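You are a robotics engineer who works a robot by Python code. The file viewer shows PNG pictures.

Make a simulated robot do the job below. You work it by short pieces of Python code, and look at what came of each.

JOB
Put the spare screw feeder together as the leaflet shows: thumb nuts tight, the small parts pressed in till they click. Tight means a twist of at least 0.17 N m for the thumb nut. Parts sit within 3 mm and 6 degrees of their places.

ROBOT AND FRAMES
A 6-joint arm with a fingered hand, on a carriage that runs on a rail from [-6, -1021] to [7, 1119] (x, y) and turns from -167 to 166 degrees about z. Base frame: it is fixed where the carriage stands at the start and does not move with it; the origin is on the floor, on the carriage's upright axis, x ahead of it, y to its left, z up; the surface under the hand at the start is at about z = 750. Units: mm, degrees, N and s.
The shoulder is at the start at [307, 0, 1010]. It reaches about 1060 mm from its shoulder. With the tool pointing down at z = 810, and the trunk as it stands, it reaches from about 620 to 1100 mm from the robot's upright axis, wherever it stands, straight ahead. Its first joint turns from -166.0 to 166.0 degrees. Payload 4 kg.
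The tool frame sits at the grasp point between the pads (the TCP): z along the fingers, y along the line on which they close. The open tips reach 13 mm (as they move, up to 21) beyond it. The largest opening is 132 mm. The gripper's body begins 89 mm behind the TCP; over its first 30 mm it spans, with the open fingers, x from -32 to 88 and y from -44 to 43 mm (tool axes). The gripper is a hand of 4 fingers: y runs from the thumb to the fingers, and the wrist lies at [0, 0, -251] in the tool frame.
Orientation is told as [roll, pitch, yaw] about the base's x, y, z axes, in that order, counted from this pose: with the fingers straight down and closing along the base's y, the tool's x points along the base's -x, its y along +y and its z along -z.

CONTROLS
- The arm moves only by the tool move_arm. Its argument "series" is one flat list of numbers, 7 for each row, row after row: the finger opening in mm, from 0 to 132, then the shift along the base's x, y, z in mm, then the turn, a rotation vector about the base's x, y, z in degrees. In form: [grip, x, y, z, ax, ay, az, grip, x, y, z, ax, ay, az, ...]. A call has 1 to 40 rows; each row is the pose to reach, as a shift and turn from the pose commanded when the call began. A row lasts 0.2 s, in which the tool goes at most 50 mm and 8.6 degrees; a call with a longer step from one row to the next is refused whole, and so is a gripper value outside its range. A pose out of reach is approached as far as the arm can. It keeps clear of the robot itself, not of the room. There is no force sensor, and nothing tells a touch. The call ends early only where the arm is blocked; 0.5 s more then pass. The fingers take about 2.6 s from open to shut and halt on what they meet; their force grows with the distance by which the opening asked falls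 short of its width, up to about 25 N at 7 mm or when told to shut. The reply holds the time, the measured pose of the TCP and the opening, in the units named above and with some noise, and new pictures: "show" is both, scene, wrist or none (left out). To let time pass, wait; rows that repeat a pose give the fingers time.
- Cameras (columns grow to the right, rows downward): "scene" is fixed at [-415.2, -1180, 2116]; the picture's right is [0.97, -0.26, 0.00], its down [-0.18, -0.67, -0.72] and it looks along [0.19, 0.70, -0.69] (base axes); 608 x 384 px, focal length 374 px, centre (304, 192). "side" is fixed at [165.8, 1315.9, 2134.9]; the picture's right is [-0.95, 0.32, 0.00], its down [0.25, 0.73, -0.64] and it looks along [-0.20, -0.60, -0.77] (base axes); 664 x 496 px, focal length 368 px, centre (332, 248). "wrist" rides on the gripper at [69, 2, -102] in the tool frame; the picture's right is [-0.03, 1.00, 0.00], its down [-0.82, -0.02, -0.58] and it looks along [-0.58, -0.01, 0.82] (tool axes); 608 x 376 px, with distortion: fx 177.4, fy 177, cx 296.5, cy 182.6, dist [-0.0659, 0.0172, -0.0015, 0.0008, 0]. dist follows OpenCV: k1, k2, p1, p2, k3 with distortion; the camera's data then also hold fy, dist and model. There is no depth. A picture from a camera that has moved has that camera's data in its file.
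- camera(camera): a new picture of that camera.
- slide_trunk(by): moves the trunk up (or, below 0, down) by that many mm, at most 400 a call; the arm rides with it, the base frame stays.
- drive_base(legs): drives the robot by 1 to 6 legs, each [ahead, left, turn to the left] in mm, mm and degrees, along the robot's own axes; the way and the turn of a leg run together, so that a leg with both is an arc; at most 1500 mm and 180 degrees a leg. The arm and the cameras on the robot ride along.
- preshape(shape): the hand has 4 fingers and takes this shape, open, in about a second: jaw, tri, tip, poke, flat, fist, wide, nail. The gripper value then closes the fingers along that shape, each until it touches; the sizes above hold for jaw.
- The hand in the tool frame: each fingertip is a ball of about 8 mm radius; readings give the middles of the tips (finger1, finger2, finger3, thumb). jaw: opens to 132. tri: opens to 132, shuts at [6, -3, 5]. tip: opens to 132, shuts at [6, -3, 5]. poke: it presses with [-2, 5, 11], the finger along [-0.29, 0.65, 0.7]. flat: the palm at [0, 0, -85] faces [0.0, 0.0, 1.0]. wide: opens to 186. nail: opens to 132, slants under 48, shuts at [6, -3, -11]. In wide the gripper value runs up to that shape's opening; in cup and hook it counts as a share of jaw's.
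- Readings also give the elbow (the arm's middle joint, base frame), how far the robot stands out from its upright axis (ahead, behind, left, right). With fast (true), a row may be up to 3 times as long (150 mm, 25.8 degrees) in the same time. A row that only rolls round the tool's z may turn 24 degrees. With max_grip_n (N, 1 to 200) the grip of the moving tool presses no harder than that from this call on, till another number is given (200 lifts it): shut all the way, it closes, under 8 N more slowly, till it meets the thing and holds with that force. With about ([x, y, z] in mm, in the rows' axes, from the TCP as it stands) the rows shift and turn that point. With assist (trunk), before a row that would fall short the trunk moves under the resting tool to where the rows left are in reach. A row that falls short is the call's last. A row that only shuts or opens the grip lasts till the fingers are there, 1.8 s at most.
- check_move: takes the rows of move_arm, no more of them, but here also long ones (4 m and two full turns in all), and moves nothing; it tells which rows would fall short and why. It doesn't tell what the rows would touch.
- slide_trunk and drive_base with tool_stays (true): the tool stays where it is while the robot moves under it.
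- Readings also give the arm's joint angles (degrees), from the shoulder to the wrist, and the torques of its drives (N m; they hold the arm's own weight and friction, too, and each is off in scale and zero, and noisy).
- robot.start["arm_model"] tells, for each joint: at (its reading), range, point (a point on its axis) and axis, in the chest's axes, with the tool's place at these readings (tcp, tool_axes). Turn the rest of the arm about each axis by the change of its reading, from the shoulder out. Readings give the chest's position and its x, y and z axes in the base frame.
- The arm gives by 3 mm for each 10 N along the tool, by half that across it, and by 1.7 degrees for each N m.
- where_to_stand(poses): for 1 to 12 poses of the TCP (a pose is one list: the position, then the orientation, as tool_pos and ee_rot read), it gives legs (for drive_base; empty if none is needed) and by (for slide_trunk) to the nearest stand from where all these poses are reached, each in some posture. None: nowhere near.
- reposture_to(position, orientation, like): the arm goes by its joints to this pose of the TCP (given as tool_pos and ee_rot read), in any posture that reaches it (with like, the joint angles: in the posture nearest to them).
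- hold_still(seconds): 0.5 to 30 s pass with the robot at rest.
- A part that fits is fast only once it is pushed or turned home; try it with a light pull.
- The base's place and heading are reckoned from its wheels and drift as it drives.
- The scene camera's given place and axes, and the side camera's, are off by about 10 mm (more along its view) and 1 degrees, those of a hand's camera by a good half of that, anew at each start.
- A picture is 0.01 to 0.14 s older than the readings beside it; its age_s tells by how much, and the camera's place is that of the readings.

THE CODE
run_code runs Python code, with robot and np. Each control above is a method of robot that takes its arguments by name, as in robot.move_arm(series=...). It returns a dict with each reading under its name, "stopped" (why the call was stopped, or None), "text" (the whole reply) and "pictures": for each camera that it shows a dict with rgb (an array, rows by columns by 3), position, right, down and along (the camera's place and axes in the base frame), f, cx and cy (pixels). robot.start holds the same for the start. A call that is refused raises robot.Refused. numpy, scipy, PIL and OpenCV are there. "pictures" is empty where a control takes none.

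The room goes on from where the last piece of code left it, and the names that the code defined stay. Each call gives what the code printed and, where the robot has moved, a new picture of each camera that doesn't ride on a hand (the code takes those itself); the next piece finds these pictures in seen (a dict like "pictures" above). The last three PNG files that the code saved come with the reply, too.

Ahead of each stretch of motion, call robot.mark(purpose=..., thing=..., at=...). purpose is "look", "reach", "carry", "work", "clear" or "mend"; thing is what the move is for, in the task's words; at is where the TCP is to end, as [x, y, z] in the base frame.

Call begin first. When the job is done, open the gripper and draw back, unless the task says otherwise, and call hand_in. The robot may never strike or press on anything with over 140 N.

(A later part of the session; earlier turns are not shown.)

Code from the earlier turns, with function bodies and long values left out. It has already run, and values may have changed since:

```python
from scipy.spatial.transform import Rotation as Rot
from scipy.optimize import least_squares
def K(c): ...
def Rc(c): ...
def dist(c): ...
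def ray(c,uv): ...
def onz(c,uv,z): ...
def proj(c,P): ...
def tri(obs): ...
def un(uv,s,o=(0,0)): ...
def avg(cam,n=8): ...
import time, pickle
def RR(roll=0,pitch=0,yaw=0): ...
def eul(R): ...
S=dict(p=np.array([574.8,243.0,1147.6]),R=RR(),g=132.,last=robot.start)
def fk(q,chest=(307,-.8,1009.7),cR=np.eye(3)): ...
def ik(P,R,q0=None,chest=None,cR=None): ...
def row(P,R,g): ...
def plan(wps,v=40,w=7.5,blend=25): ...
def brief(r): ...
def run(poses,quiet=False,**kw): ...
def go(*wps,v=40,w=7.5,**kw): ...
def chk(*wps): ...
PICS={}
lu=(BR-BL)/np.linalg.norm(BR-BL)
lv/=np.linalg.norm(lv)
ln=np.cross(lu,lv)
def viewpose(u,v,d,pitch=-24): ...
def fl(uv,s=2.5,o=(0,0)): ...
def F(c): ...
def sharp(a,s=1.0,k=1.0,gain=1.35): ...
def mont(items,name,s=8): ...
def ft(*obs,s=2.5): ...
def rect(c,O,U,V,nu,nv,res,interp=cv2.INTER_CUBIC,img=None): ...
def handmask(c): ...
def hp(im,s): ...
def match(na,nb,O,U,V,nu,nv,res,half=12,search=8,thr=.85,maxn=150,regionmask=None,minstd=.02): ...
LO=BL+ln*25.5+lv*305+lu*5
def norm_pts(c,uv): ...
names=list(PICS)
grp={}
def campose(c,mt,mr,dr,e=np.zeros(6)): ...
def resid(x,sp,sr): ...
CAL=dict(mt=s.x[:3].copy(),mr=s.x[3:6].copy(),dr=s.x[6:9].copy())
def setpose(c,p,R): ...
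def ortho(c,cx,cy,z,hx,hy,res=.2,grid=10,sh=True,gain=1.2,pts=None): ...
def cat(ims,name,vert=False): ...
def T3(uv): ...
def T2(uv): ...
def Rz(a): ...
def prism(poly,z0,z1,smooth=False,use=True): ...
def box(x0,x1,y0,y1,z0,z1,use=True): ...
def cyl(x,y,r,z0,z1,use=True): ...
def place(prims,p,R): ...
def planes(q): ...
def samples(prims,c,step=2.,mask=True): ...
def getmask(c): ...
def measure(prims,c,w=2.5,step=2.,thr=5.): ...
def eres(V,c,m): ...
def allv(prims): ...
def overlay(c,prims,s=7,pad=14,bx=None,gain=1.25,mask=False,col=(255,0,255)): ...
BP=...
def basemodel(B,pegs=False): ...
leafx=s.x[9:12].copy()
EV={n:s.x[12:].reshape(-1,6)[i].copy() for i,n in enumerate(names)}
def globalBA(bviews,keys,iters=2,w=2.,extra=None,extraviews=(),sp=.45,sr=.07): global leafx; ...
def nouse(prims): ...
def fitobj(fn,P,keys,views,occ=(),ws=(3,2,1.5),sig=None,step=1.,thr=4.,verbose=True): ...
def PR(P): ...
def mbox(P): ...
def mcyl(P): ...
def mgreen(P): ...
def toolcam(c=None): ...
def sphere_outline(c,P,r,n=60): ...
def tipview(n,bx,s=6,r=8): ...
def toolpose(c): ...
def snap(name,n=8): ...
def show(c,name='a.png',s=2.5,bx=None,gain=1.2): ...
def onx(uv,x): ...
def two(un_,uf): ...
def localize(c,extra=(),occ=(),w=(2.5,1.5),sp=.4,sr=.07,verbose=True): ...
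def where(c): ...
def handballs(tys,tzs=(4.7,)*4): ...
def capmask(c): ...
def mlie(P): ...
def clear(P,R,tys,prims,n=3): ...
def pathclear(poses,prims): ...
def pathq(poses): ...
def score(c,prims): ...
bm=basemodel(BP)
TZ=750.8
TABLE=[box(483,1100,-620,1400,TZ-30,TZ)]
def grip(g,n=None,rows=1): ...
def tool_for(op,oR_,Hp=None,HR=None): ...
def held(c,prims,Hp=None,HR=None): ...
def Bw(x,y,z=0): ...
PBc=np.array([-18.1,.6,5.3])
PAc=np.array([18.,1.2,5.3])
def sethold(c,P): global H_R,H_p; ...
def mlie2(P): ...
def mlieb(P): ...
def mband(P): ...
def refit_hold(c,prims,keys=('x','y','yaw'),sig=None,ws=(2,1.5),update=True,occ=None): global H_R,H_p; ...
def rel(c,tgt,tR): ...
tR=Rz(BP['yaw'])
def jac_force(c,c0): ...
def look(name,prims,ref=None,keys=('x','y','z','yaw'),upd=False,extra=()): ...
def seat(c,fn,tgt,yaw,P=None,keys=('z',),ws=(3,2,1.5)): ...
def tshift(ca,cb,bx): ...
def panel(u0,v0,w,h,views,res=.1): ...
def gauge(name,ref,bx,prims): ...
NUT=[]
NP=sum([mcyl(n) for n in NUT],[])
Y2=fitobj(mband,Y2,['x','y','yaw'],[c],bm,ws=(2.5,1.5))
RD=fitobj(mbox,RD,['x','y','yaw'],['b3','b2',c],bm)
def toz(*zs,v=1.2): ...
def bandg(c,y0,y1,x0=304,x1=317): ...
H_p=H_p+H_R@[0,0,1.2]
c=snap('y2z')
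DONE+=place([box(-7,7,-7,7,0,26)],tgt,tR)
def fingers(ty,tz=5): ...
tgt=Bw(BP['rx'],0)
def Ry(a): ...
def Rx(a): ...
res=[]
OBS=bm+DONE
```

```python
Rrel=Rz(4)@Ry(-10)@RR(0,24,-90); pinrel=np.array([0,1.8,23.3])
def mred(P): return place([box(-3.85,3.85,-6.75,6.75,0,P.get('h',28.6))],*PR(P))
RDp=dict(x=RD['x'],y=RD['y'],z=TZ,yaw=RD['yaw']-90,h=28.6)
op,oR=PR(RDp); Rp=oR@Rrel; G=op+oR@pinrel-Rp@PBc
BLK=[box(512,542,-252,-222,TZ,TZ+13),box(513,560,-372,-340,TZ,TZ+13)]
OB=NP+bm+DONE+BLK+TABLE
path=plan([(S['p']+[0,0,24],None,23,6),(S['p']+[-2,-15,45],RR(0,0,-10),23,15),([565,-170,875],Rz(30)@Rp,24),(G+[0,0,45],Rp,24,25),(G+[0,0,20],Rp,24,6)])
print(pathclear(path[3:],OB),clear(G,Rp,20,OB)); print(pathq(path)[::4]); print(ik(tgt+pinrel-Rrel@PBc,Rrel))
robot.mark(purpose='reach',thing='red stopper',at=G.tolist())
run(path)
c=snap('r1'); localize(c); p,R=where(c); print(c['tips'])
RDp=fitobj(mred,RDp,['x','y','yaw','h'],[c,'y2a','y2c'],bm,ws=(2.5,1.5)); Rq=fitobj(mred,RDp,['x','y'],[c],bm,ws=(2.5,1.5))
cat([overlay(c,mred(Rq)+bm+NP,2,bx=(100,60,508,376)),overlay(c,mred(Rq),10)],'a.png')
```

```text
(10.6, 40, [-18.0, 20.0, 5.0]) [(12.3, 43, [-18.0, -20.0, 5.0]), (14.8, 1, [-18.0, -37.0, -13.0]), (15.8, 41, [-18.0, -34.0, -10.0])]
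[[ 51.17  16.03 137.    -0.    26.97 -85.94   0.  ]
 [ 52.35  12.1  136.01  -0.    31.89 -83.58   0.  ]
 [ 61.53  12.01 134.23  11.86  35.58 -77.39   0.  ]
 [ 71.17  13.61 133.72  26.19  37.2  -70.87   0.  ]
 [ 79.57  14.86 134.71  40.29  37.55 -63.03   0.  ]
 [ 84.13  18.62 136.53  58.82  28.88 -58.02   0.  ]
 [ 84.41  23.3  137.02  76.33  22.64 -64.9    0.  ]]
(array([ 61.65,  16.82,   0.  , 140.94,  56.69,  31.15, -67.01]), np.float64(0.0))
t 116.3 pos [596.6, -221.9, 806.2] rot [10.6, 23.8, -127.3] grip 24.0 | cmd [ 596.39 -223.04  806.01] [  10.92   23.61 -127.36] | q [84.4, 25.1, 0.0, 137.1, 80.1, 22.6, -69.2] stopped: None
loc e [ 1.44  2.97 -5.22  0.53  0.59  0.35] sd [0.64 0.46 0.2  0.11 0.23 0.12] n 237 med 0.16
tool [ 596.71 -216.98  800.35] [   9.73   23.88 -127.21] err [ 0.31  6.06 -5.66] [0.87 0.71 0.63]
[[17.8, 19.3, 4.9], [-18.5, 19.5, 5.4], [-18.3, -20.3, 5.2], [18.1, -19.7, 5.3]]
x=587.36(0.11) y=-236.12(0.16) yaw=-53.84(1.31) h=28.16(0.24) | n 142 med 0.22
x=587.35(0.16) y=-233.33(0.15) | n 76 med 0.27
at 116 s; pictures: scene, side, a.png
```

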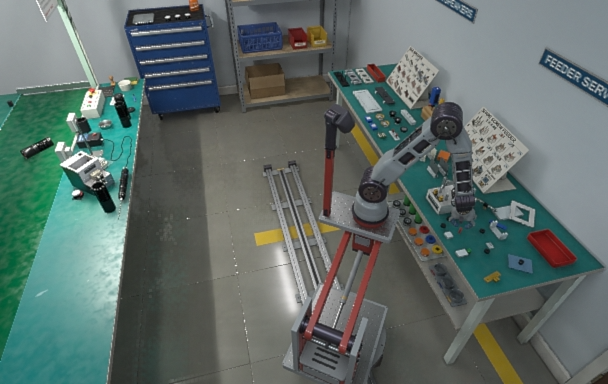

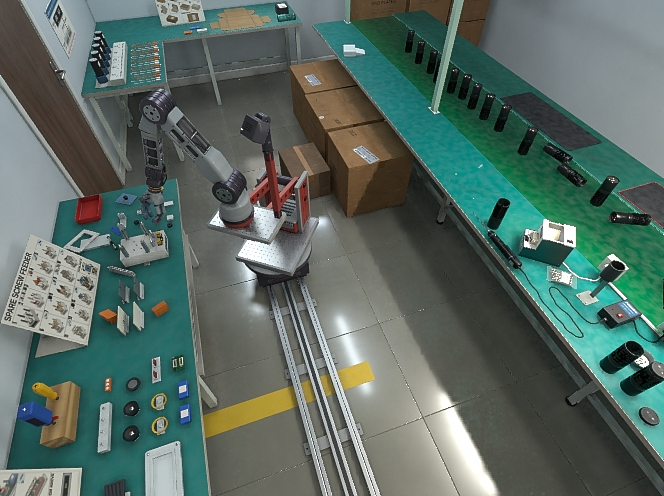

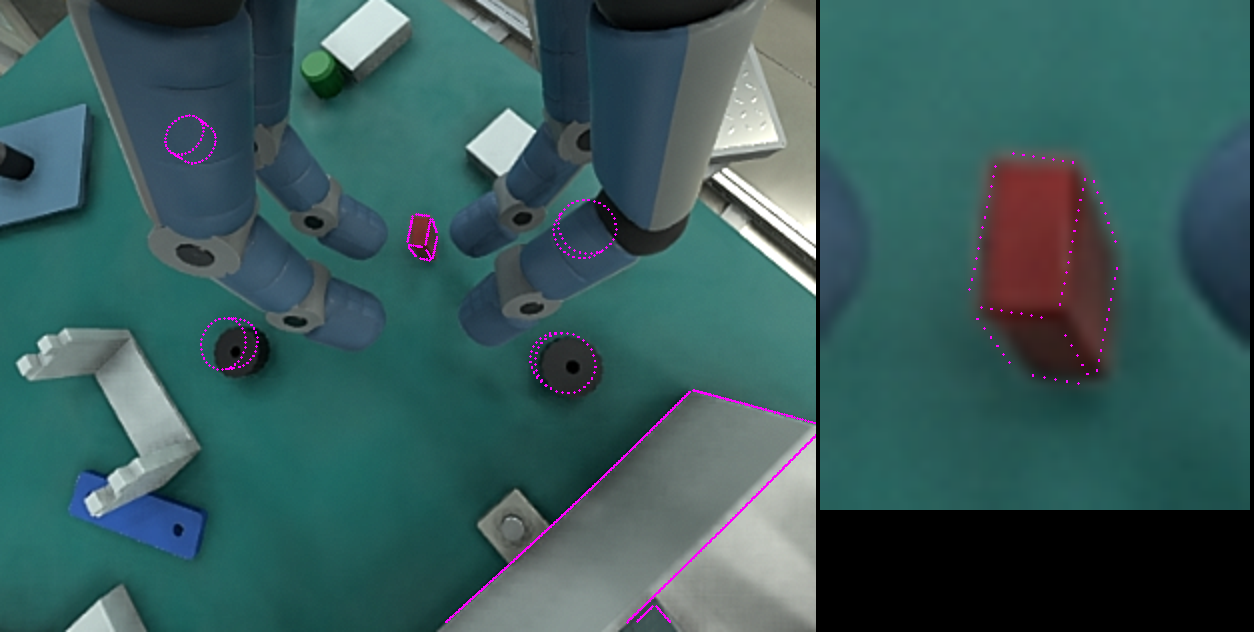

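```python
def mnut(P): return place([cyl(0,0,P['r'],0,P['h']),cyl(0,0,P['hr'],P['h']-.01,P['h']+.02)],*PR(P))
BP['H']=60.
EX=dict(nr=12.4,nh=10.5,nhr=2.4,w1x=527.,w1y=-237.,w1a=29.,w1b=29.,w1h=12.,w1yaw=0.)
for n in('r1','y2a','y2b'): setpose(PICS[n],*campose(PICS[n],CAL['mt'],CAL['mr'],CAL['dr']))
for i,n in enumerate(NUT): EX['n%dx'%i]=n['x'];EX['n%dy'%i]=n['y']
q=tri([(PICS['b3'],fl((1213,833))),(PICS['y2a'],fl((975,695),3,(100,60)))]); print(q); EX.update(w1x=q[0][0],w1y=q[0][1],w1h=q[0][2]-TZ)
def extras(E,tz):
    P=[]
    for i in range(4): P+=mnut(dict(x=E['n%dx'%i],y=E['n%dy'%i],z=tz,r=E['nr'],h=E['nh'],hr=E['nhr']))
    return P+mbox(dict(x=E['w1x'],y=E['w1y'],z=tz,yaw=E['w1yaw'],a=E['w1a'],b=E['w1b'],h=E['w1h']))
def world(D): return basemodel(D)+extras(D,D['z']-D['H'])
INT0=dict(f=177.4,fy=177.0,cx=296.5,cy=182.6,k1=-0.0659,k2=0.0172)
def withint(c,di):
    d=dict(c); d['f']=INT0['f']*(1+di[0]/100); d['fy']=INT0['fy']*(1+di[0]/100); d['cx']=INT0['cx']+di[1]; d['cy']=INT0['cy']+di[2]; d['dist']=np.array([INT0['k1']+di[3]/100,INT0['k2']+di[4]/100,-0.0015,0.0008,0]); return d
RAWL={k:(np.array([x[0] for x in v]),np.array([x[1] for x in v])) for k,v in grp.items()}
DI=np.zeros(5)
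def BA2(views,keys,ws=(3,2),sp=.45,sr=.08,sint=np.array([.5,1,1,.5,.2]),sig=.7):
    global leafx,DI
    vn=list(dict.fromkeys(names+list(views))); nv=len(vn); D={**BP,**EX}
    for w in ws:
        prims=world(D); M={n:measure(prims,PICS[n],w,step=3.) for n in views}
        b0=np.array([D[k] for k in keys]); x0=np.r_[CAL['mt'],CAL['mr'],CAL['dr'],leafx,DI,np.concatenate([EV.get(n,np.zeros(6)) for n in vn]),b0]; o=17; cache={};c2={}
        def f(x):
            di=x[12:17];E=x[o:o+6*nv].reshape(-1,6); xb=x[o+6*nv:]; key=xb.tobytes()
            if key not in cache: cache[key]=allv(world({**D,**dict(zip(keys,xb))}))
            V=cache[key]; k2=di.tobytes(); cc=withint(PICS['b3'],di)
            if k2 not in c2: c2[k2]={k:(norm_pts(cc,a),norm_pts(cc,b)) for k,(a,b) in RAWL.items()}
            C={n:campose(PICS[n],x[:3],x[3:6],x[6:9],E[i]) for i,n in enumerate(vn)}; r=[]
            pl=x[9:12]; n_=ln+pl[0]/100*lu+pl[1]/100*lv; O=LO+lu*200-lv*150+ln*pl[2]
            for (na,nb),(a,b) in c2[k2].items():
                pa,Ra=C[na];pb,Rb=C[nb]; d=a@Ra.T; P=pa+d*(((O-pa)@n_)/(d@n_))[:,None]; Q=(P-pb)@Rb
                sc_=min(1,np.abs(Q[:,2]).mean()/np.linalg.norm(P-pa,axis=1).mean()); r.append((Q[:,:2]/Q[:,2:]-b[:,:2]).ravel()*177*sc_/.3)
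            for n in views:
                setpose(cc,*C[n]); r.append(eres(V,cc,M[n])/sig)
            r+=[(x[:3]-[1.5,-.3,1])/[3,.4,3],x[3:6]/.6,x[6:9]/[4,4,.4],di/sint,(E[:,:3]/sp).ravel(),(E[:,3:]/sr).ravel(),(xb-b0)/2]
            return np.concatenate(r)
        nprior=14+6*nv+len(keys)
        def loss(z):
            rho=np.array([2*(np.sqrt(1+4*z)-1)/4,1/np.sqrt(1+4*z),-2*(1+4*z)**-1.5]); rho[0,-nprior:]=z[-nprior:];rho[1,-nprior:]=1;rho[2,-nprior:]=0; return rho
        s_=least_squares(f,x0,loss=loss,max_nfev=10); x=s_.x
        CAL.update(mt=x[:3],mr=x[3:6],dr=x[6:9]); leafx=x[9:12]; DI=x[12:17]; D.update(dict(zip(keys,map(float,x[o+6*nv:]))))
        for i,n in enumerate(vn): EV[n]=x[o+6*i:o+6+6*i]
        for n,c in PICS.items():
            c.update(withint(c,DI)); setpose(c,*campose(c,x[:3],x[3:6],x[6:9],EV.get(n,np.zeros(6))))
    for k in BP: BP[k]=D[k]
    for k in EX: EX[k]=D[k]
    V=allv(world(D)); print({n:round(float(np.median(np.abs(eres(V,PICS[n],M[n])))),2) for n in views})
    print(CAL,DI,np.sqrt(np.diag(np.linalg.inv(s_.jac.T@s_.jac)))[:17]); print({k:round(v,2) for k,v in D.items()})
    for n in vn: print(n,EV[n])
t0=time.time()
BV=['start','a1','b1','b2','b3','y1a','y1c','y1d','y1e','y1i','y1j','y2a','y2c','y2z','r1']
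BA2(BV,[k for k in {**BP,**EX} if k!='H'],ws=(3,2.5,1.8)); print(time.time()-t0)
W_=world({**BP,**EX}); cat([overlay('r1',W_,2,bx=(100,60,508,376)),overlay('y2a',W_,2,bx=(100,60,508,376))],'a.png')
```

```text
(array([ 525.01, -241.36,  765.63]), [0.5, 0.5])
{'start': 0.22, 'a1': 0.21, 'b1': 0.15, 'b2': 0.16, 'b3': 0.15, 'y1a': 0.17, 'y1c': 0.24, 'y1d': 0.25, 'y1e': 0.27, 'y1i': 0.27, 'y1j': 0.16, 'y2a': 0.25, 'y2c': 0.2, 'y2z': 0.22, 'r1': 0.19}
{'mt': array([ 2.4 , -0.44,  1.34]), 'mr': array([0.35, 0.35, 0.19]), 'dr': array([ 0.86,  0.65, -0.02])} [-0.08 -0.61 -0.01  0.12 -0.04] [0.21 0.2  0.4  0.03 0.04 0.04 0.36 0.33 0.05 0.09 0.09 0.37 0.09 0.11 0.14 0.04 0.01]
{'x': 646.07, 'y': -44.43, 'z': 809.87, 'yaw': -0.29, 'L': 98.1, 'W': 63.92, 'H': 60.0, 'pf': -24.84, 'pr': 65.36, 'py': 55.19, 'ph': 70.04, 'pc': 2.46, 'sx': -81.1, 'sy': 26.0, 'so': 10.25, 'si': 7.81, 'sh': 5.98, 'rx': -88.64, 'rox': 7.2, 'roy': 10.18, 'ox': -52.0, 'oy': 28.13, 'orad': 7.0, 'oh': 30.34, 'st': 50.94, 'sr': 2.29, 'ts': 85.59, 'tox': 2.47, 'toy': 2.5, 'nr': 12.25, 'nh': 12.67, 'nhr': 2.54, 'w1x': 524.51, 'w1y': -244.81, 'w1a': 29.57, 'w1b': 29.92, 'w1h': 11.09, 'w1yaw': -0.21, 'n0x': 580.07, 'n0y': -153.4, 'n1x': 529.52, 'n1y': -186.56, 'n2x': 692.69, 'n2y': -264.41, 'n3x': 642.49, 'n3y': -376.83}
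start [-0.39  0.36  0.98 -0.07 -0.03 -0.  ]
a1 [ 0.21  0.61 -0.46 -0.07  0.01  0.03]
L1 [ 0.06 -0.07  0.33 -0.02 -0.03  0.04]
L2 [ 0.46  0.26  0.88  0.01 -0.02  0.03]
L3 [-0.06  0.29 -1.13 -0.01  0.02 -0.02]
b0 [-0.27 -1.44  0.87  0.13 -0.01  0.01]
b1 [ 0.97 -0.31 -0.36  0.02 -0.03  0.09]
b2 [-0.2   0.15 -0.29 -0.05 -0.06 -0.02]
b3 [-0.82 -0.15 -0.11 -0.01  0.04 -0.01]
y1a [-0.03 -0.14 -0.03 -0.02  0.02 -0.06]
y1c [-0.45  0.21 -0.01  0.03 -0.02  0.01]
y1d [-0.38 -0.22  0.48  0.03 -0.01 -0.03]
y1e [ 0.2   0.19 -0.28 -0.07  0.   -0.02]
y1i [-0.07  0.31 -0.14  0.1  -0.07 -0.1 ]
y1j [-0.11  0.   -0.11  0.08 -0.05 -0.04]
y2a [ 0.46  0.13 -0.22 -0.06  0.03  0.01]
y2c [ 0.29 -0.2   0.27 -0.02 -0.01 -0.01]
y2z [0.07 0.21 0.12 0.05 0.   0.05]
r1 [ 0.09 -0.21 -0.79  0.02 -0.05  0.05]
54.205429792404175
at 116 s; pictures: a.png
```

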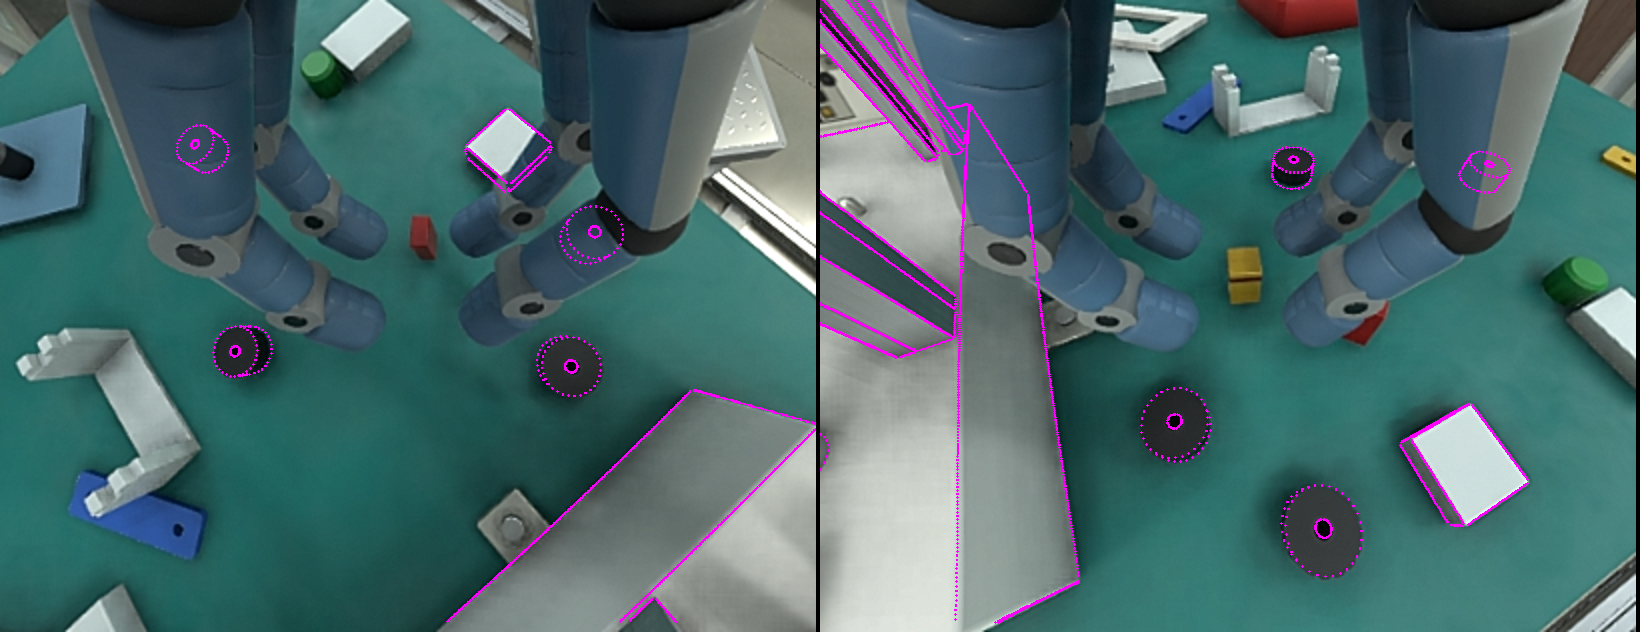

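```python
TZ=BP['z']-60; bm=basemodel(BP); TABLE=[box(483,1100,-620,1400,TZ-30,TZ)]; tR=Rz(BP['yaw'])
DONE=place([box(-7,7,-7,7,0,26)],Bw(BP['sx'],BP['sy']),tR)+place([box(-7,7,-7,7,0,26)],Bw(BP['sx'],-BP['sy']),tR)
LM={'n%d'%i:mnut(dict(x=EX['n%dx'%i],y=EX['n%dy'%i],z=TZ,r=EX['nr'],h=EX['nh'],hr=EX['nhr'])) for i in range(4)}; LM['w1']=extras(EX,TZ)[-1:]
_snap2=snap
def snap(name,n=8):
    c=_snap2(name,n); c.update(withint(c,DI)); c['mask']=capmask(c); return c
def localize(c,extra=(),occ=(),w=(2.5,1.5),sp=.4,sr=.07,verbose=True):
    prims=bm+sum(LM.values(),[])+list(extra)+list(DONE)+nouse(list(occ)); V=allv(prims); e=np.zeros(6); d=dict(c)
    setpose(c,*campose(c,CAL['mt'],CAL['mr'],CAL['dr']))
    def loss(z):
        rho=np.array([np.log1p(4*z)/4,1/(1+4*z),-4/(1+4*z)**2]); rho[0,-6:]=z[-6:];rho[1,-6:]=1;rho[2,-6:]=0; return rho
    for w_ in w:
        m=measure(prims,c,w_,3.)
        if m is None or len(m['a'])<10: print('no base in view'); return c
        def f(e):
            setpose(d,*campose(c,CAL['mt'],CAL['mr'],CAL['dr'],e)); return np.r_[eres(V,d,m)/.7,e[:3]/sp,e[3:]/sr]
        s_=least_squares(f,e,loss=loss); e=s_.x; setpose(c,*campose(c,CAL['mt'],CAL['mr'],CAL['dr'],e))
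    c['e']=e
    if verbose: print('loc e',e,'n',len(m['a']),'med',round(np.median(np.abs(s_.fun))*.7,2))
    return c
for n in('y1k','y2b'):
    c=PICS[n]; localize(c); Yk=fitobj(mband,dict(x=561,y=7.4,z=BP['z'],yaw=0) if n=='y1k' else dict(Y2,z=TZ,x=Y2['x']-.5,y=Y2['y']-1),['x','y','yaw'],[c],bm,ws=(2.5,1.5)); sethold(c,Yk); print(c['tips'][1:3])
PBc=np.array([-18.1,0,5.2]); PAc=np.array([18.,.4,5.2])
def mred(P): return place([box(-P.get('a',7.6)/2,P.get('a',7.6)/2,-P.get('b',13.6)/2,P.get('b',13.6)/2,0,P.get('h',28.6))],*PR(P))
c=PICS['r1']; p,R=where(c)
RDp=fitobj(mred,dict(x=587,y=-237.5,z=TZ,yaw=-45.8,h=29,a=7.6,b=13.6),['x','y','yaw','h','a','b'],[c,'y2a','y2c','b3','b2','y1d','y1a'],bm,ws=(2.5,1.5)); Rq=fitobj(mred,RDp,['x','y'],[c],bm,ws=(2.5,1.5))
op,oR=PR(Rq); err=p-S['p']; G=op+oR@pinrel-R@PBc-err
go((G,None,24,3),quiet=True)
c=snap('r2'); localize(c); where(c); Rq2=fitobj(mred,Rq,['x','y'],[c],bm,ws=(2.5,1.5)); p,R=toolpose(c); print('pinch in part',oR.T@(p+R@PBc-PR(Rq2)[0]))
overlay(c,mred(Rq2),10,bx=(270,145,350,215)).save('a.png')
```

```text
loc e [ 0.08  0.54  0.01  0.08 -0.03 -0.01] n 591 med 0.17
x=560.67(0.06) y=7.76(0.19) yaw=0.24(1.22) | n 82 med 0.1
hold [-18.51  -0.09  24.55] [ 0.08 -0.1  -0.51]
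[[-18.2, 11.8, 5.6], [-18.1, -12.7, 5.0]]
loc e [ 0.15 -0.52 -0.46 -0.01  0.    0.02] n 614 med 0.15
x=627.96(0.09) y=-202.85(0.16) yaw=-19.80(1.04) | n 86 med 0.1
hold [-17.67  -0.65  25.62] [ 0.06 -0.1  -2.45]
[[-17.8, 10.7, 5.1], [-17.8, -13.2, 5.6]]
tool [ 596.55 -221.22  805.01] [  10.63   23.86 -127.15] err [ 0.16  1.82 -1.  ] [0.36 0.06 0.33]
x=586.80(0.03) y=-238.75(0.07) yaw=-46.91(0.54) h=28.60(0.09) a=7.65(0.09) b=13.33(0.09) | n 541 med 0.12
x=586.85(0.09) y=-238.75(0.12) | n 71 med 0.08
loc e [ 0.61 -0.39 -0.11 -0.04  0.   -0.05] n 255 med 0.29
tool [ 595.85 -225.63  786.43] [  10.69   23.76 -127.15] err [-0.13  1.59  0.26] [0.24 0.08 0.31]
x=586.22(0.08) y=-238.55(0.11) | n 83 med 0.12
pinch in part [ 0.55  1.73 24.59]
at 118 s; pictures: scene, side, a.png
```

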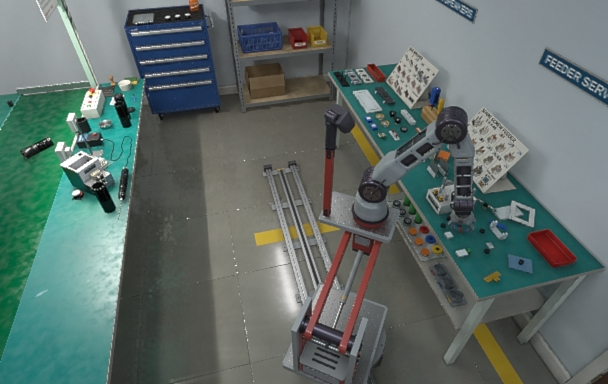

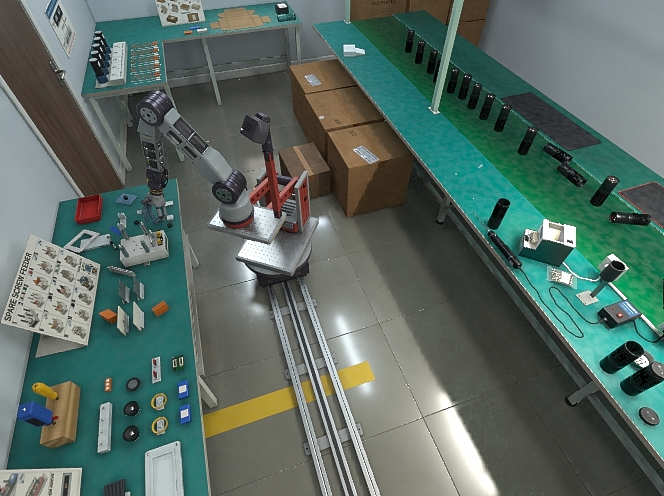

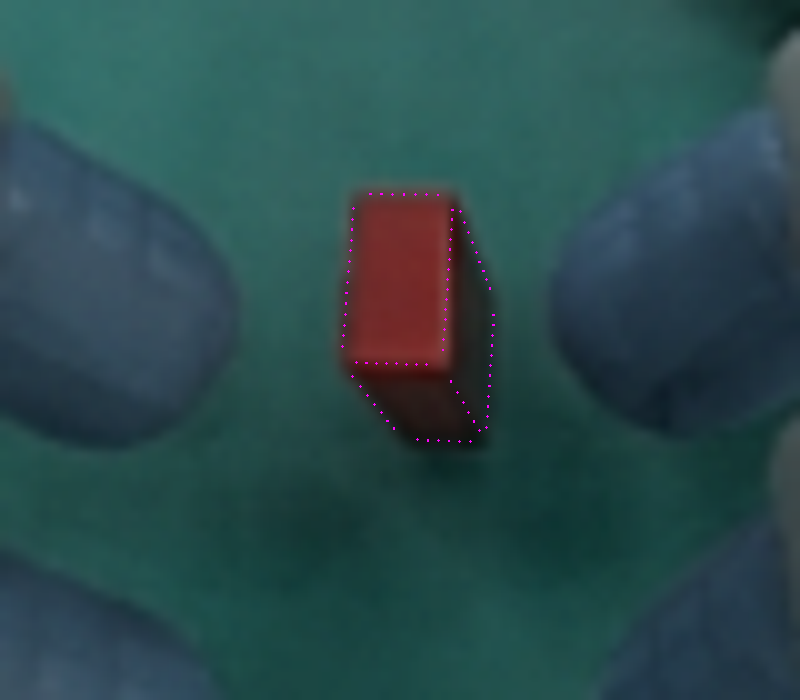

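```python
go((S['p']+oR@[-.4,-.4,-2],None,24,1.5),quiet=True); grip(0,14)
c=snap('r3'); localize(c); p,R=where(c)
Rk=fitobj(mred,dict(Rq2,rx=0,ry=0),['x','y','yaw','rx','ry'],[c],bm,ws=(3,2,1.5),sig=dict(rx=6,ry=6,yaw=6))
overlay(c,mred(Rk),10,bx=(270,145,350,215)).save('a.png'); show(c,'b.png',10,(270,145,350,215),2)
```

```text
t 120.3 pos [595.1, -225.6, 785.7] rot [10.7, 23.8, -127.1] grip 1.0 | cmd [ 595.42 -227.2   784.17] [  10.92   23.61 -127.36] | q [85.0, 28.5, 0.0, 137.0, 87.4, 22.4, -77.8] stopped: None
tips [[18.1, 4.9, 4.1], [-18.6, 9.1, 5.2], [-17.7, -10.5, 5.3], [18.3, -5.2, 4.2]]
loc e [ 0.25 -0.44 -0.14 -0.05  0.03 -0.06] n 254 med 0.32
tool [ 595.31 -224.49  784.3 ] [  10.64   23.72 -127.16] err [-0.12  2.71  0.13] [0.24 0.14 0.31]
x=587.33(1.00) y=-239.81(1.02) yaw=-43.74(3.63) rx=0.73(1.02) ry=-6.09(2.77) | n 26 med 0.04
at 120 s; pictures: scene, side, a.png, b.png
```

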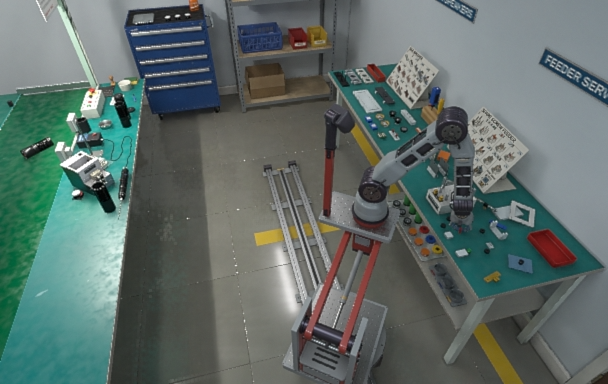

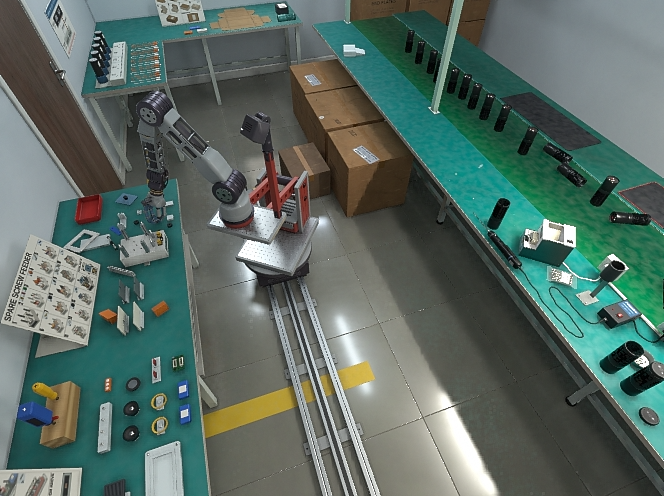

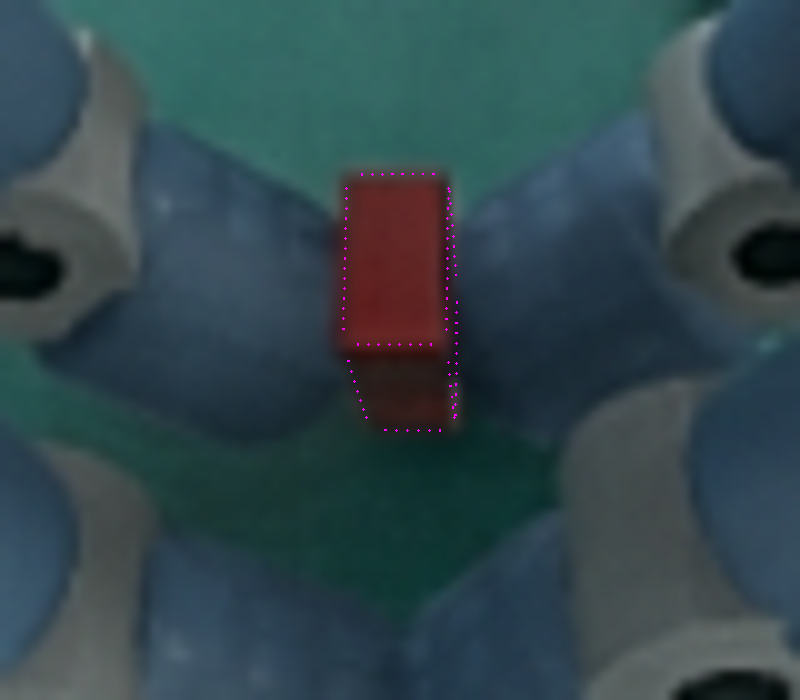

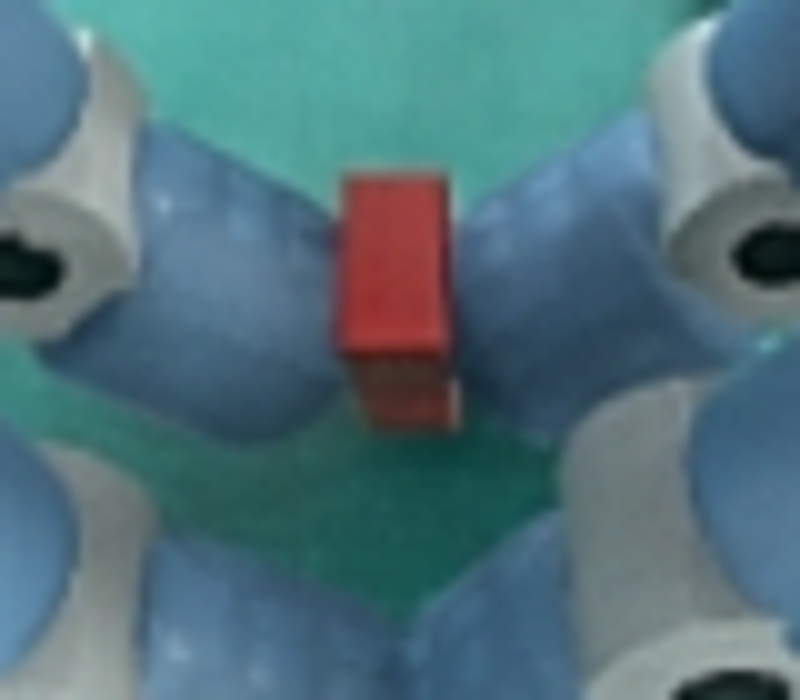

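```python
def nomask(c):
    d=dict(c); m=np.ones((376,608),np.uint8)*255; d['mask']=m; return d
Rk=fitobj(mred,Rk,['x','y','yaw','rx','ry'],[nomask(c)],bm,ws=(1.5,1.2),sig=dict(rx=6,ry=6,yaw=6)); sethold(c,Rk)
RM_=mred(dict(x=0,y=0,z=0,a=7.7,b=13.5,h=28.6)); tgt=Bw(BP['rx'],0); OBS=bm+DONE
for tilt in(0,-3,-6):
    Gt,Rt=tool_for(tgt,tR@Ry(tilt)); print(tilt,eul(Rt),clear(Gt,Rt,[5,9,9,5],OBS,2),clear(Gt,Rt,14,OBS,2))
Gt,Rt=tool_for(tgt,tR@Ry(-4)); E0=np.array([.2,1.5,-.3])
path=plan([(S['p']+[0,0,20],None,0,7),(S['p']+[-6,6,65],None,0,25),([556,-150,880],Rz(-18)@Rt,0),(Gt+[-3,-12,48],Rt,0),(Gt-E0+[0,0,28],Rt,0,12),(Gt-E0+[0,0,13],Rt,0,4)])
print(pathclear(path[3:],OBS+NP)); print(pathq(path)[::3])
robot.mark(purpose='carry',thing='red stopper',at=Gt.tolist())
run(path)
c=snap('r4'); localize(c,occ=held(c,RM_)); where(c); refit_hold(nomask(c),RM_,keys=('x','y','yaw','rx','ry'),sig=dict(rx=3,ry=4,yaw=4)); d,a=rel(c,tgt,tR)
cat([overlay(c,held(c,RM_)+bm+DONE,9,bx=(265,140,355,220)),show(c,None,9,(265,140,355,220),1.6)],'a.png')
```

```text
x=587.68(0.31) y=-240.44(0.33) yaw=-44.33(0.89) rx=0.16(0.89) ry=-7.41(0.44) | n 90 med 0.1
hold [-29.71  -1.04  24.79] [ 24.38   0.96 -86.48]
0 [  2.55  24.27 -86.44] [(1.3, 32, [18.0, 28.0, -20.0]), (2.8, 34, [-18.0, 38.0, -39.0])] [(-3.3, 32, [18.0, 31.0, -12.0]), (3.5, 34, [-18.0, 39.0, -35.0])]
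-3 [  5.82  24.03 -85.09] [(3.1, 32, [18.0, 28.0, -20.0]), (4.5, 35, [18.0, 5.0, 5.0])] [(-0.5, 32, [18.0, 31.0, -12.0]), (3.6, 34, [-18.0, 39.0, -35.0])]
-6 [  9.09  23.73 -83.77] [(4.6, 35, [18.0, 5.0, 5.0]), (5.9, 34, [-18.0, 36.0, -33.0])] [(2.1, 32, [18.0, 33.0, -17.0]), (4.3, 34, [-18.0, 39.0, -35.0])]
(7.1, 32, [18.0, 26.0, -10.0])
[[ 85.03  27.45 137.02  85.76  22.18 -75.74   0.  ]
 [ 84.87  21.2  137.35  72.    23.28 -60.67   0.  ]
 [ 82.25  15.01 137.27  50.57  32.27 -50.4    0.  ]
 [ 70.79  11.58 137.8   42.6   38.39 -50.08   0.  ]
 [ 61.55  13.36 138.18  45.1   36.38 -51.8    0.  ]
 [ 61.4   15.18 138.66  47.48  34.75 -54.55   0.  ]]
t 124.0 pos [554.0, -27.9, 856.5] rot [6.6, 23.9, -84.8] grip 1.2 | cmd [553.69 -28.62 857.83] [  6.91  23.94 -84.65] | q [61.4, 15.9, 0.0, 138.6, 47.9, 34.5, -55.0] stopped: None
loc e [ 0.81 -0.05 -0.41  0.04 -0.07  0.03] n 865 med 0.24
tool [554.3  -27.57 856.42] [  6.71  23.94 -84.72] err [ 0.61  1.04 -1.42] [-0.01  0.18  0.02]
x=0.30(0.11) y=0.08(0.22) yaw=-0.20(0.80) rx=0.18(0.64) ry=-0.53(0.31) | n 90 med 0.09
part rel target [ 0.6  -0.39 11.9 ] rot [ 0.15 -4.35 -0.17]
at 124 s; pictures: scene, side, a.png
```

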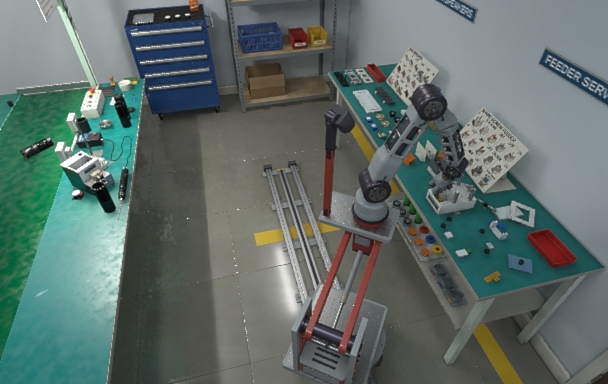

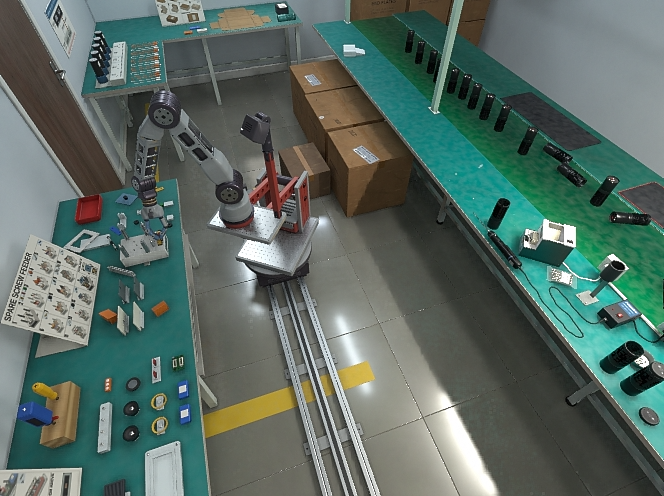

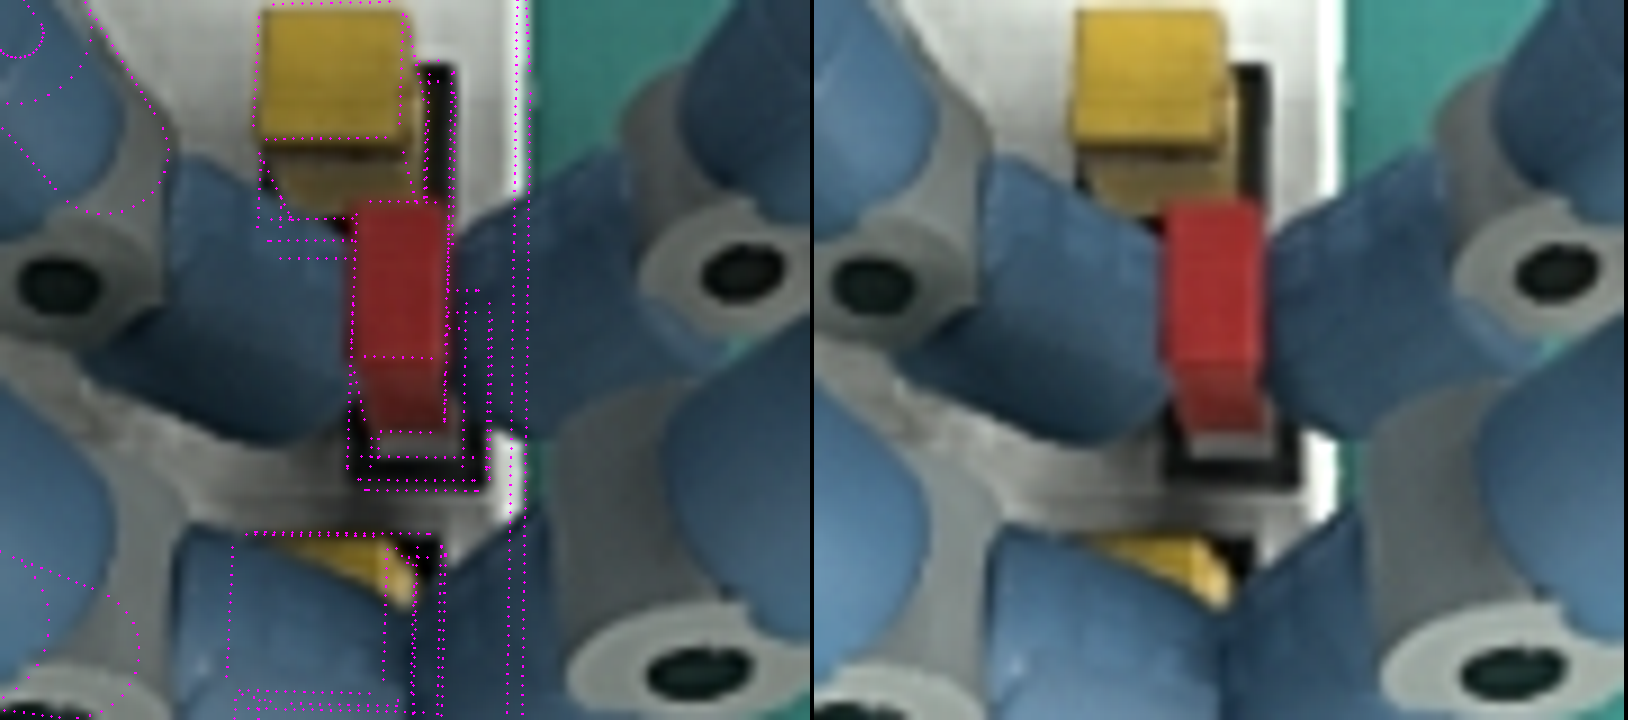

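```python
ref=c; P0=S['p']-[d[0]-.15,d[1],0]; zh=S['p'][2]-d[2]; BX=(301,159,318,186)
robot.mark(purpose='work',thing='red stopper',at=[P0[0],P0[1],zh])
toz(8,v=1.5); toz(2,v=1.2); c=gauge('r5',ref,BX,RM_); refit_hold(nomask(c),RM_,keys=('x','y','yaw','rx','ry'),sig=dict(rx=3,ry=4,yaw=4),update=False)
cat([overlay(c,held(c,RM_)+bm+DONE,9,bx=(265,140,355,220)),show(c,None,9,(265,140,355,220),1.6)],'a.png')
```

```text
r5 cmd 2.0 rel [-0.92  0.48  2.67] shift [-0.94  1.8 ] F [1.61 0.48 1.62]
x=-0.26(0.25) y=-1.89(1.30) yaw=2.15(0.70) rx=-3.08(2.74) ry=1.14(0.51) | n 70 med 0.15
at 126 s; pictures: scene, side, a.png
```

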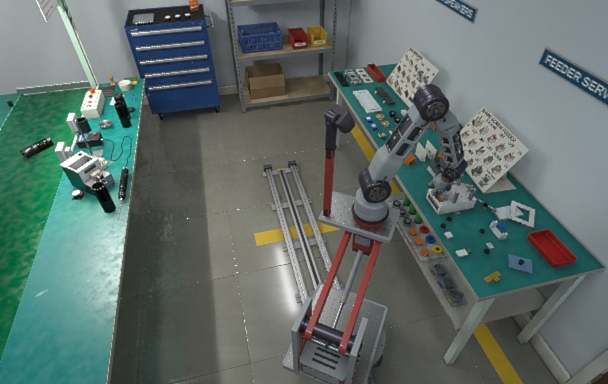

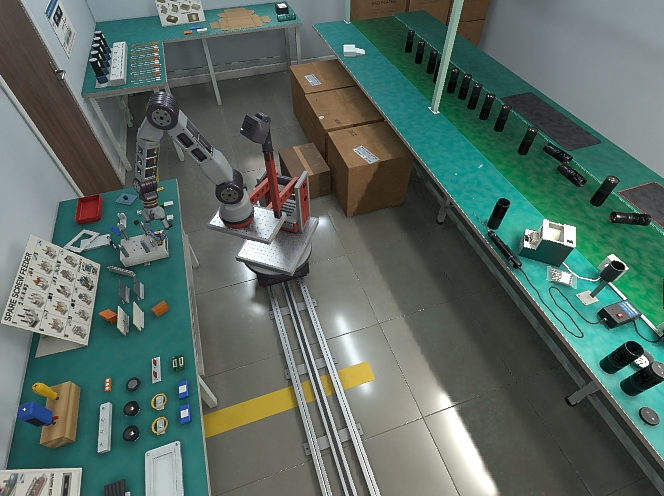

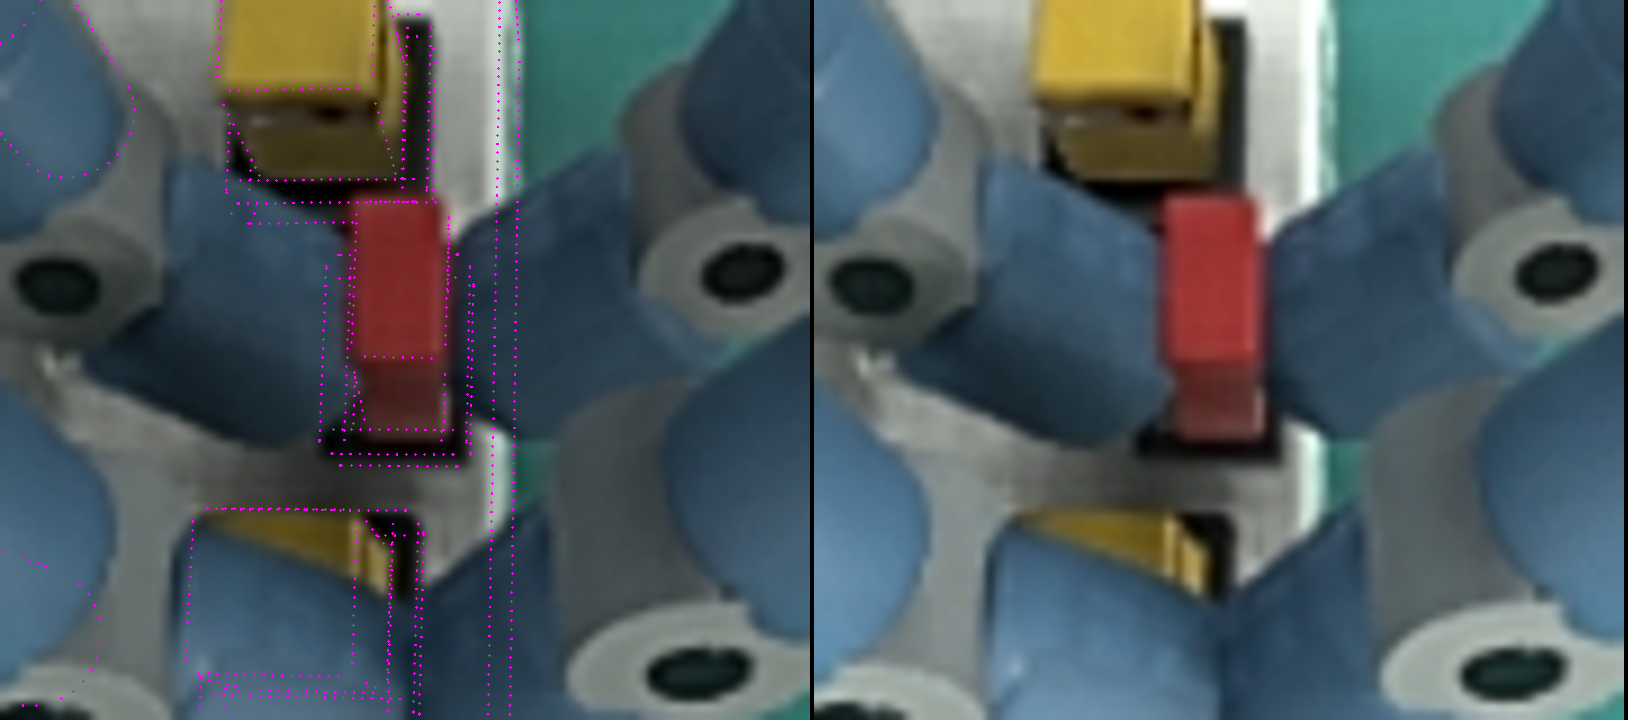

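```python
P0=P0+[1.3,-.8,0]; toz(2.8,v=.8); toz(.5,v=1); c=gauge('r6',ref,BX,RM_); refit_hold(nomask(c),RM_,keys=('x','y','yaw','rx','ry'),sig=dict(rx=3,ry=4,yaw=4),update=False)
cat([overlay(c,held(c,RM_)+bm+DONE,9,bx=(265,140,355,220)),overlay(c,place(RM_,tgt,tR)+bm+DONE,9,bx=(265,140,355,220))],'a.png')
```

```text
r6 cmd 0.5 rel [ 1.13 -0.11  0.91] shift [-0.1   0.21] F [-0.07  0.36  0.53]
x=0.13(0.12) y=-0.03(0.14) yaw=0.28(0.73) rx=0.57(0.43) ry=0.09(0.29) | n 90 med 0.11
at 128 s; pictures: scene, side, a.png
```

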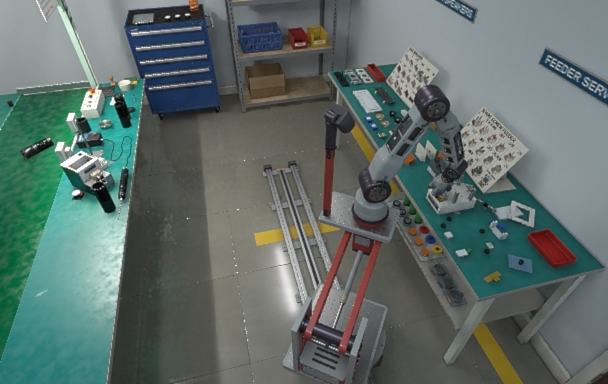

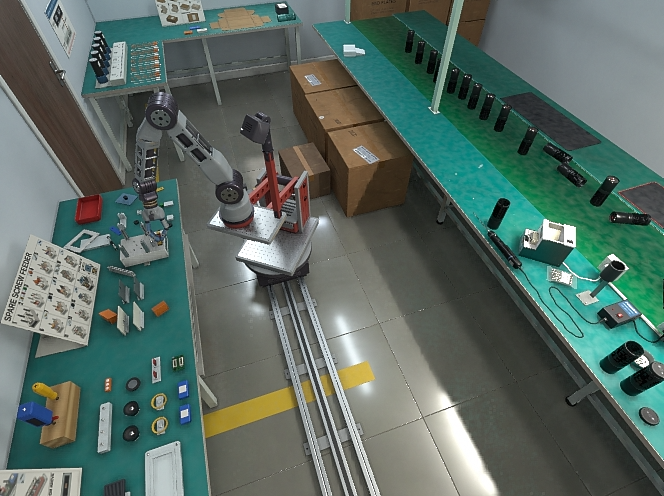

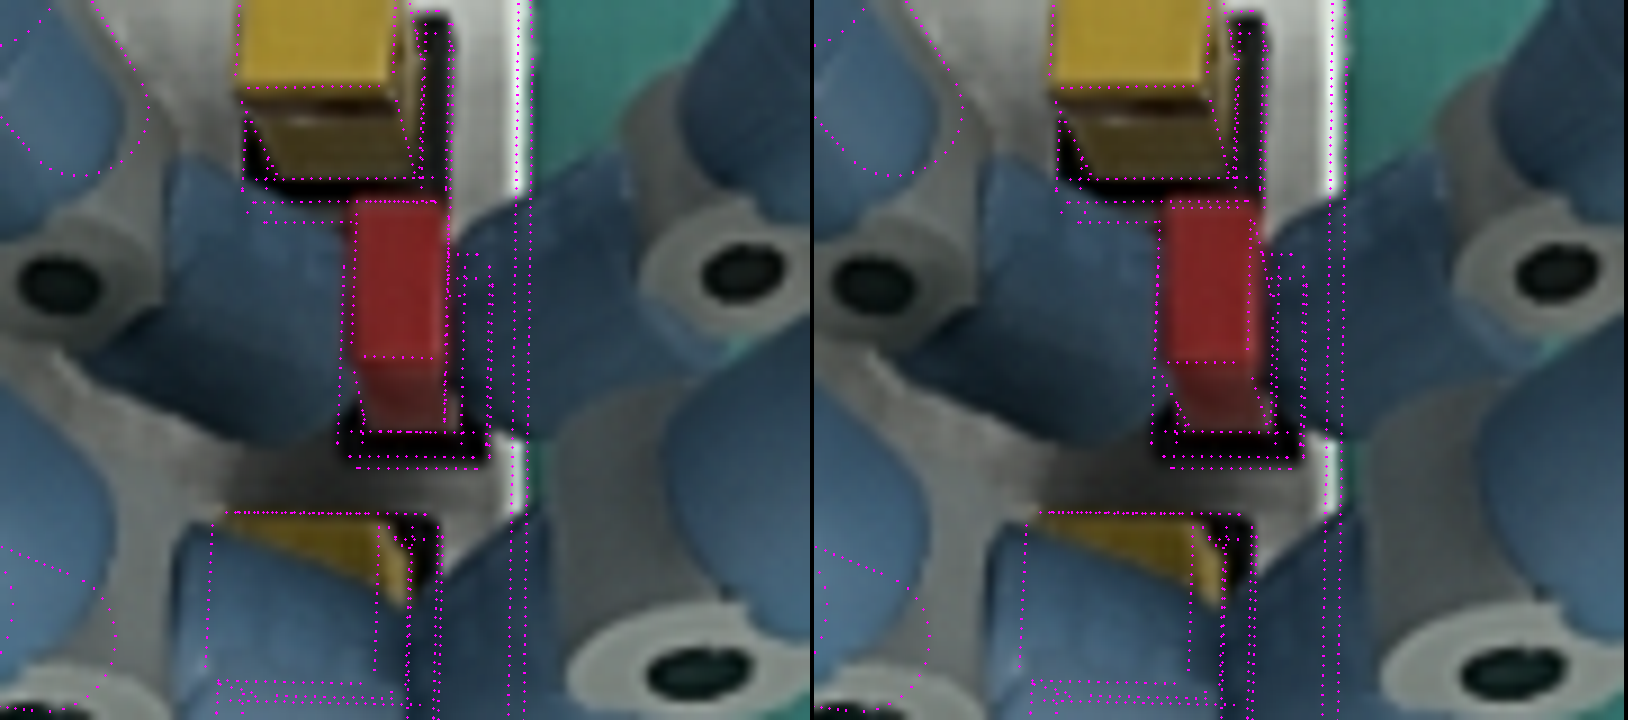

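```python
p,R=toolpose(c); foot=p+R@H_p; dR=Ry(2.3); P1=S['p']+(foot+[-.9,0,0]+dR@(p-foot)-p); R1=dR@S['R']
P0=P1.copy(); zh=P1[2]-.9+.0
go((P1,R1,0,1),([P0[0],P0[1],zh-4.8],R1,0,1.2),quiet=True); c=gauge('r7',ref,BX,RM_); fitobj(mred,dict(x=tgt[0],y=tgt[1],z=tgt[2],yaw=BP['yaw'],rx=0,ry=0,a=7.7,b=13.5),['x','y','yaw','rx','ry'],[nomask(c)],bm+DONE,ws=(2,1.5))
toz(.8,v=1); c=gauge('r8',ref,BX,RM_)
cat([overlay(n,place(RM_,tgt,tR)+bm+DONE,9,bx=(265,140,355,220)) for n in('r7','r8')],'a.png')
```

```text
r7 cmd -4.8 rel [ 0.62 -0.55 -2.17] shift [-0.96  1.43] F [1.19 1.8  4.21]
x=558.00(0.17) y=-44.80(0.40) yaw=2.60(0.80) rx=-0.96(0.86) ry=-1.50(0.38) | n 77 med 0.16
r8 cmd 0.8 rel [ 0.16 -0.06  0.5 ] shift [-1.05  1.76] F [ 1.29  1.08 -1.79]
at 131 s; pictures: scene, side, a.png
```

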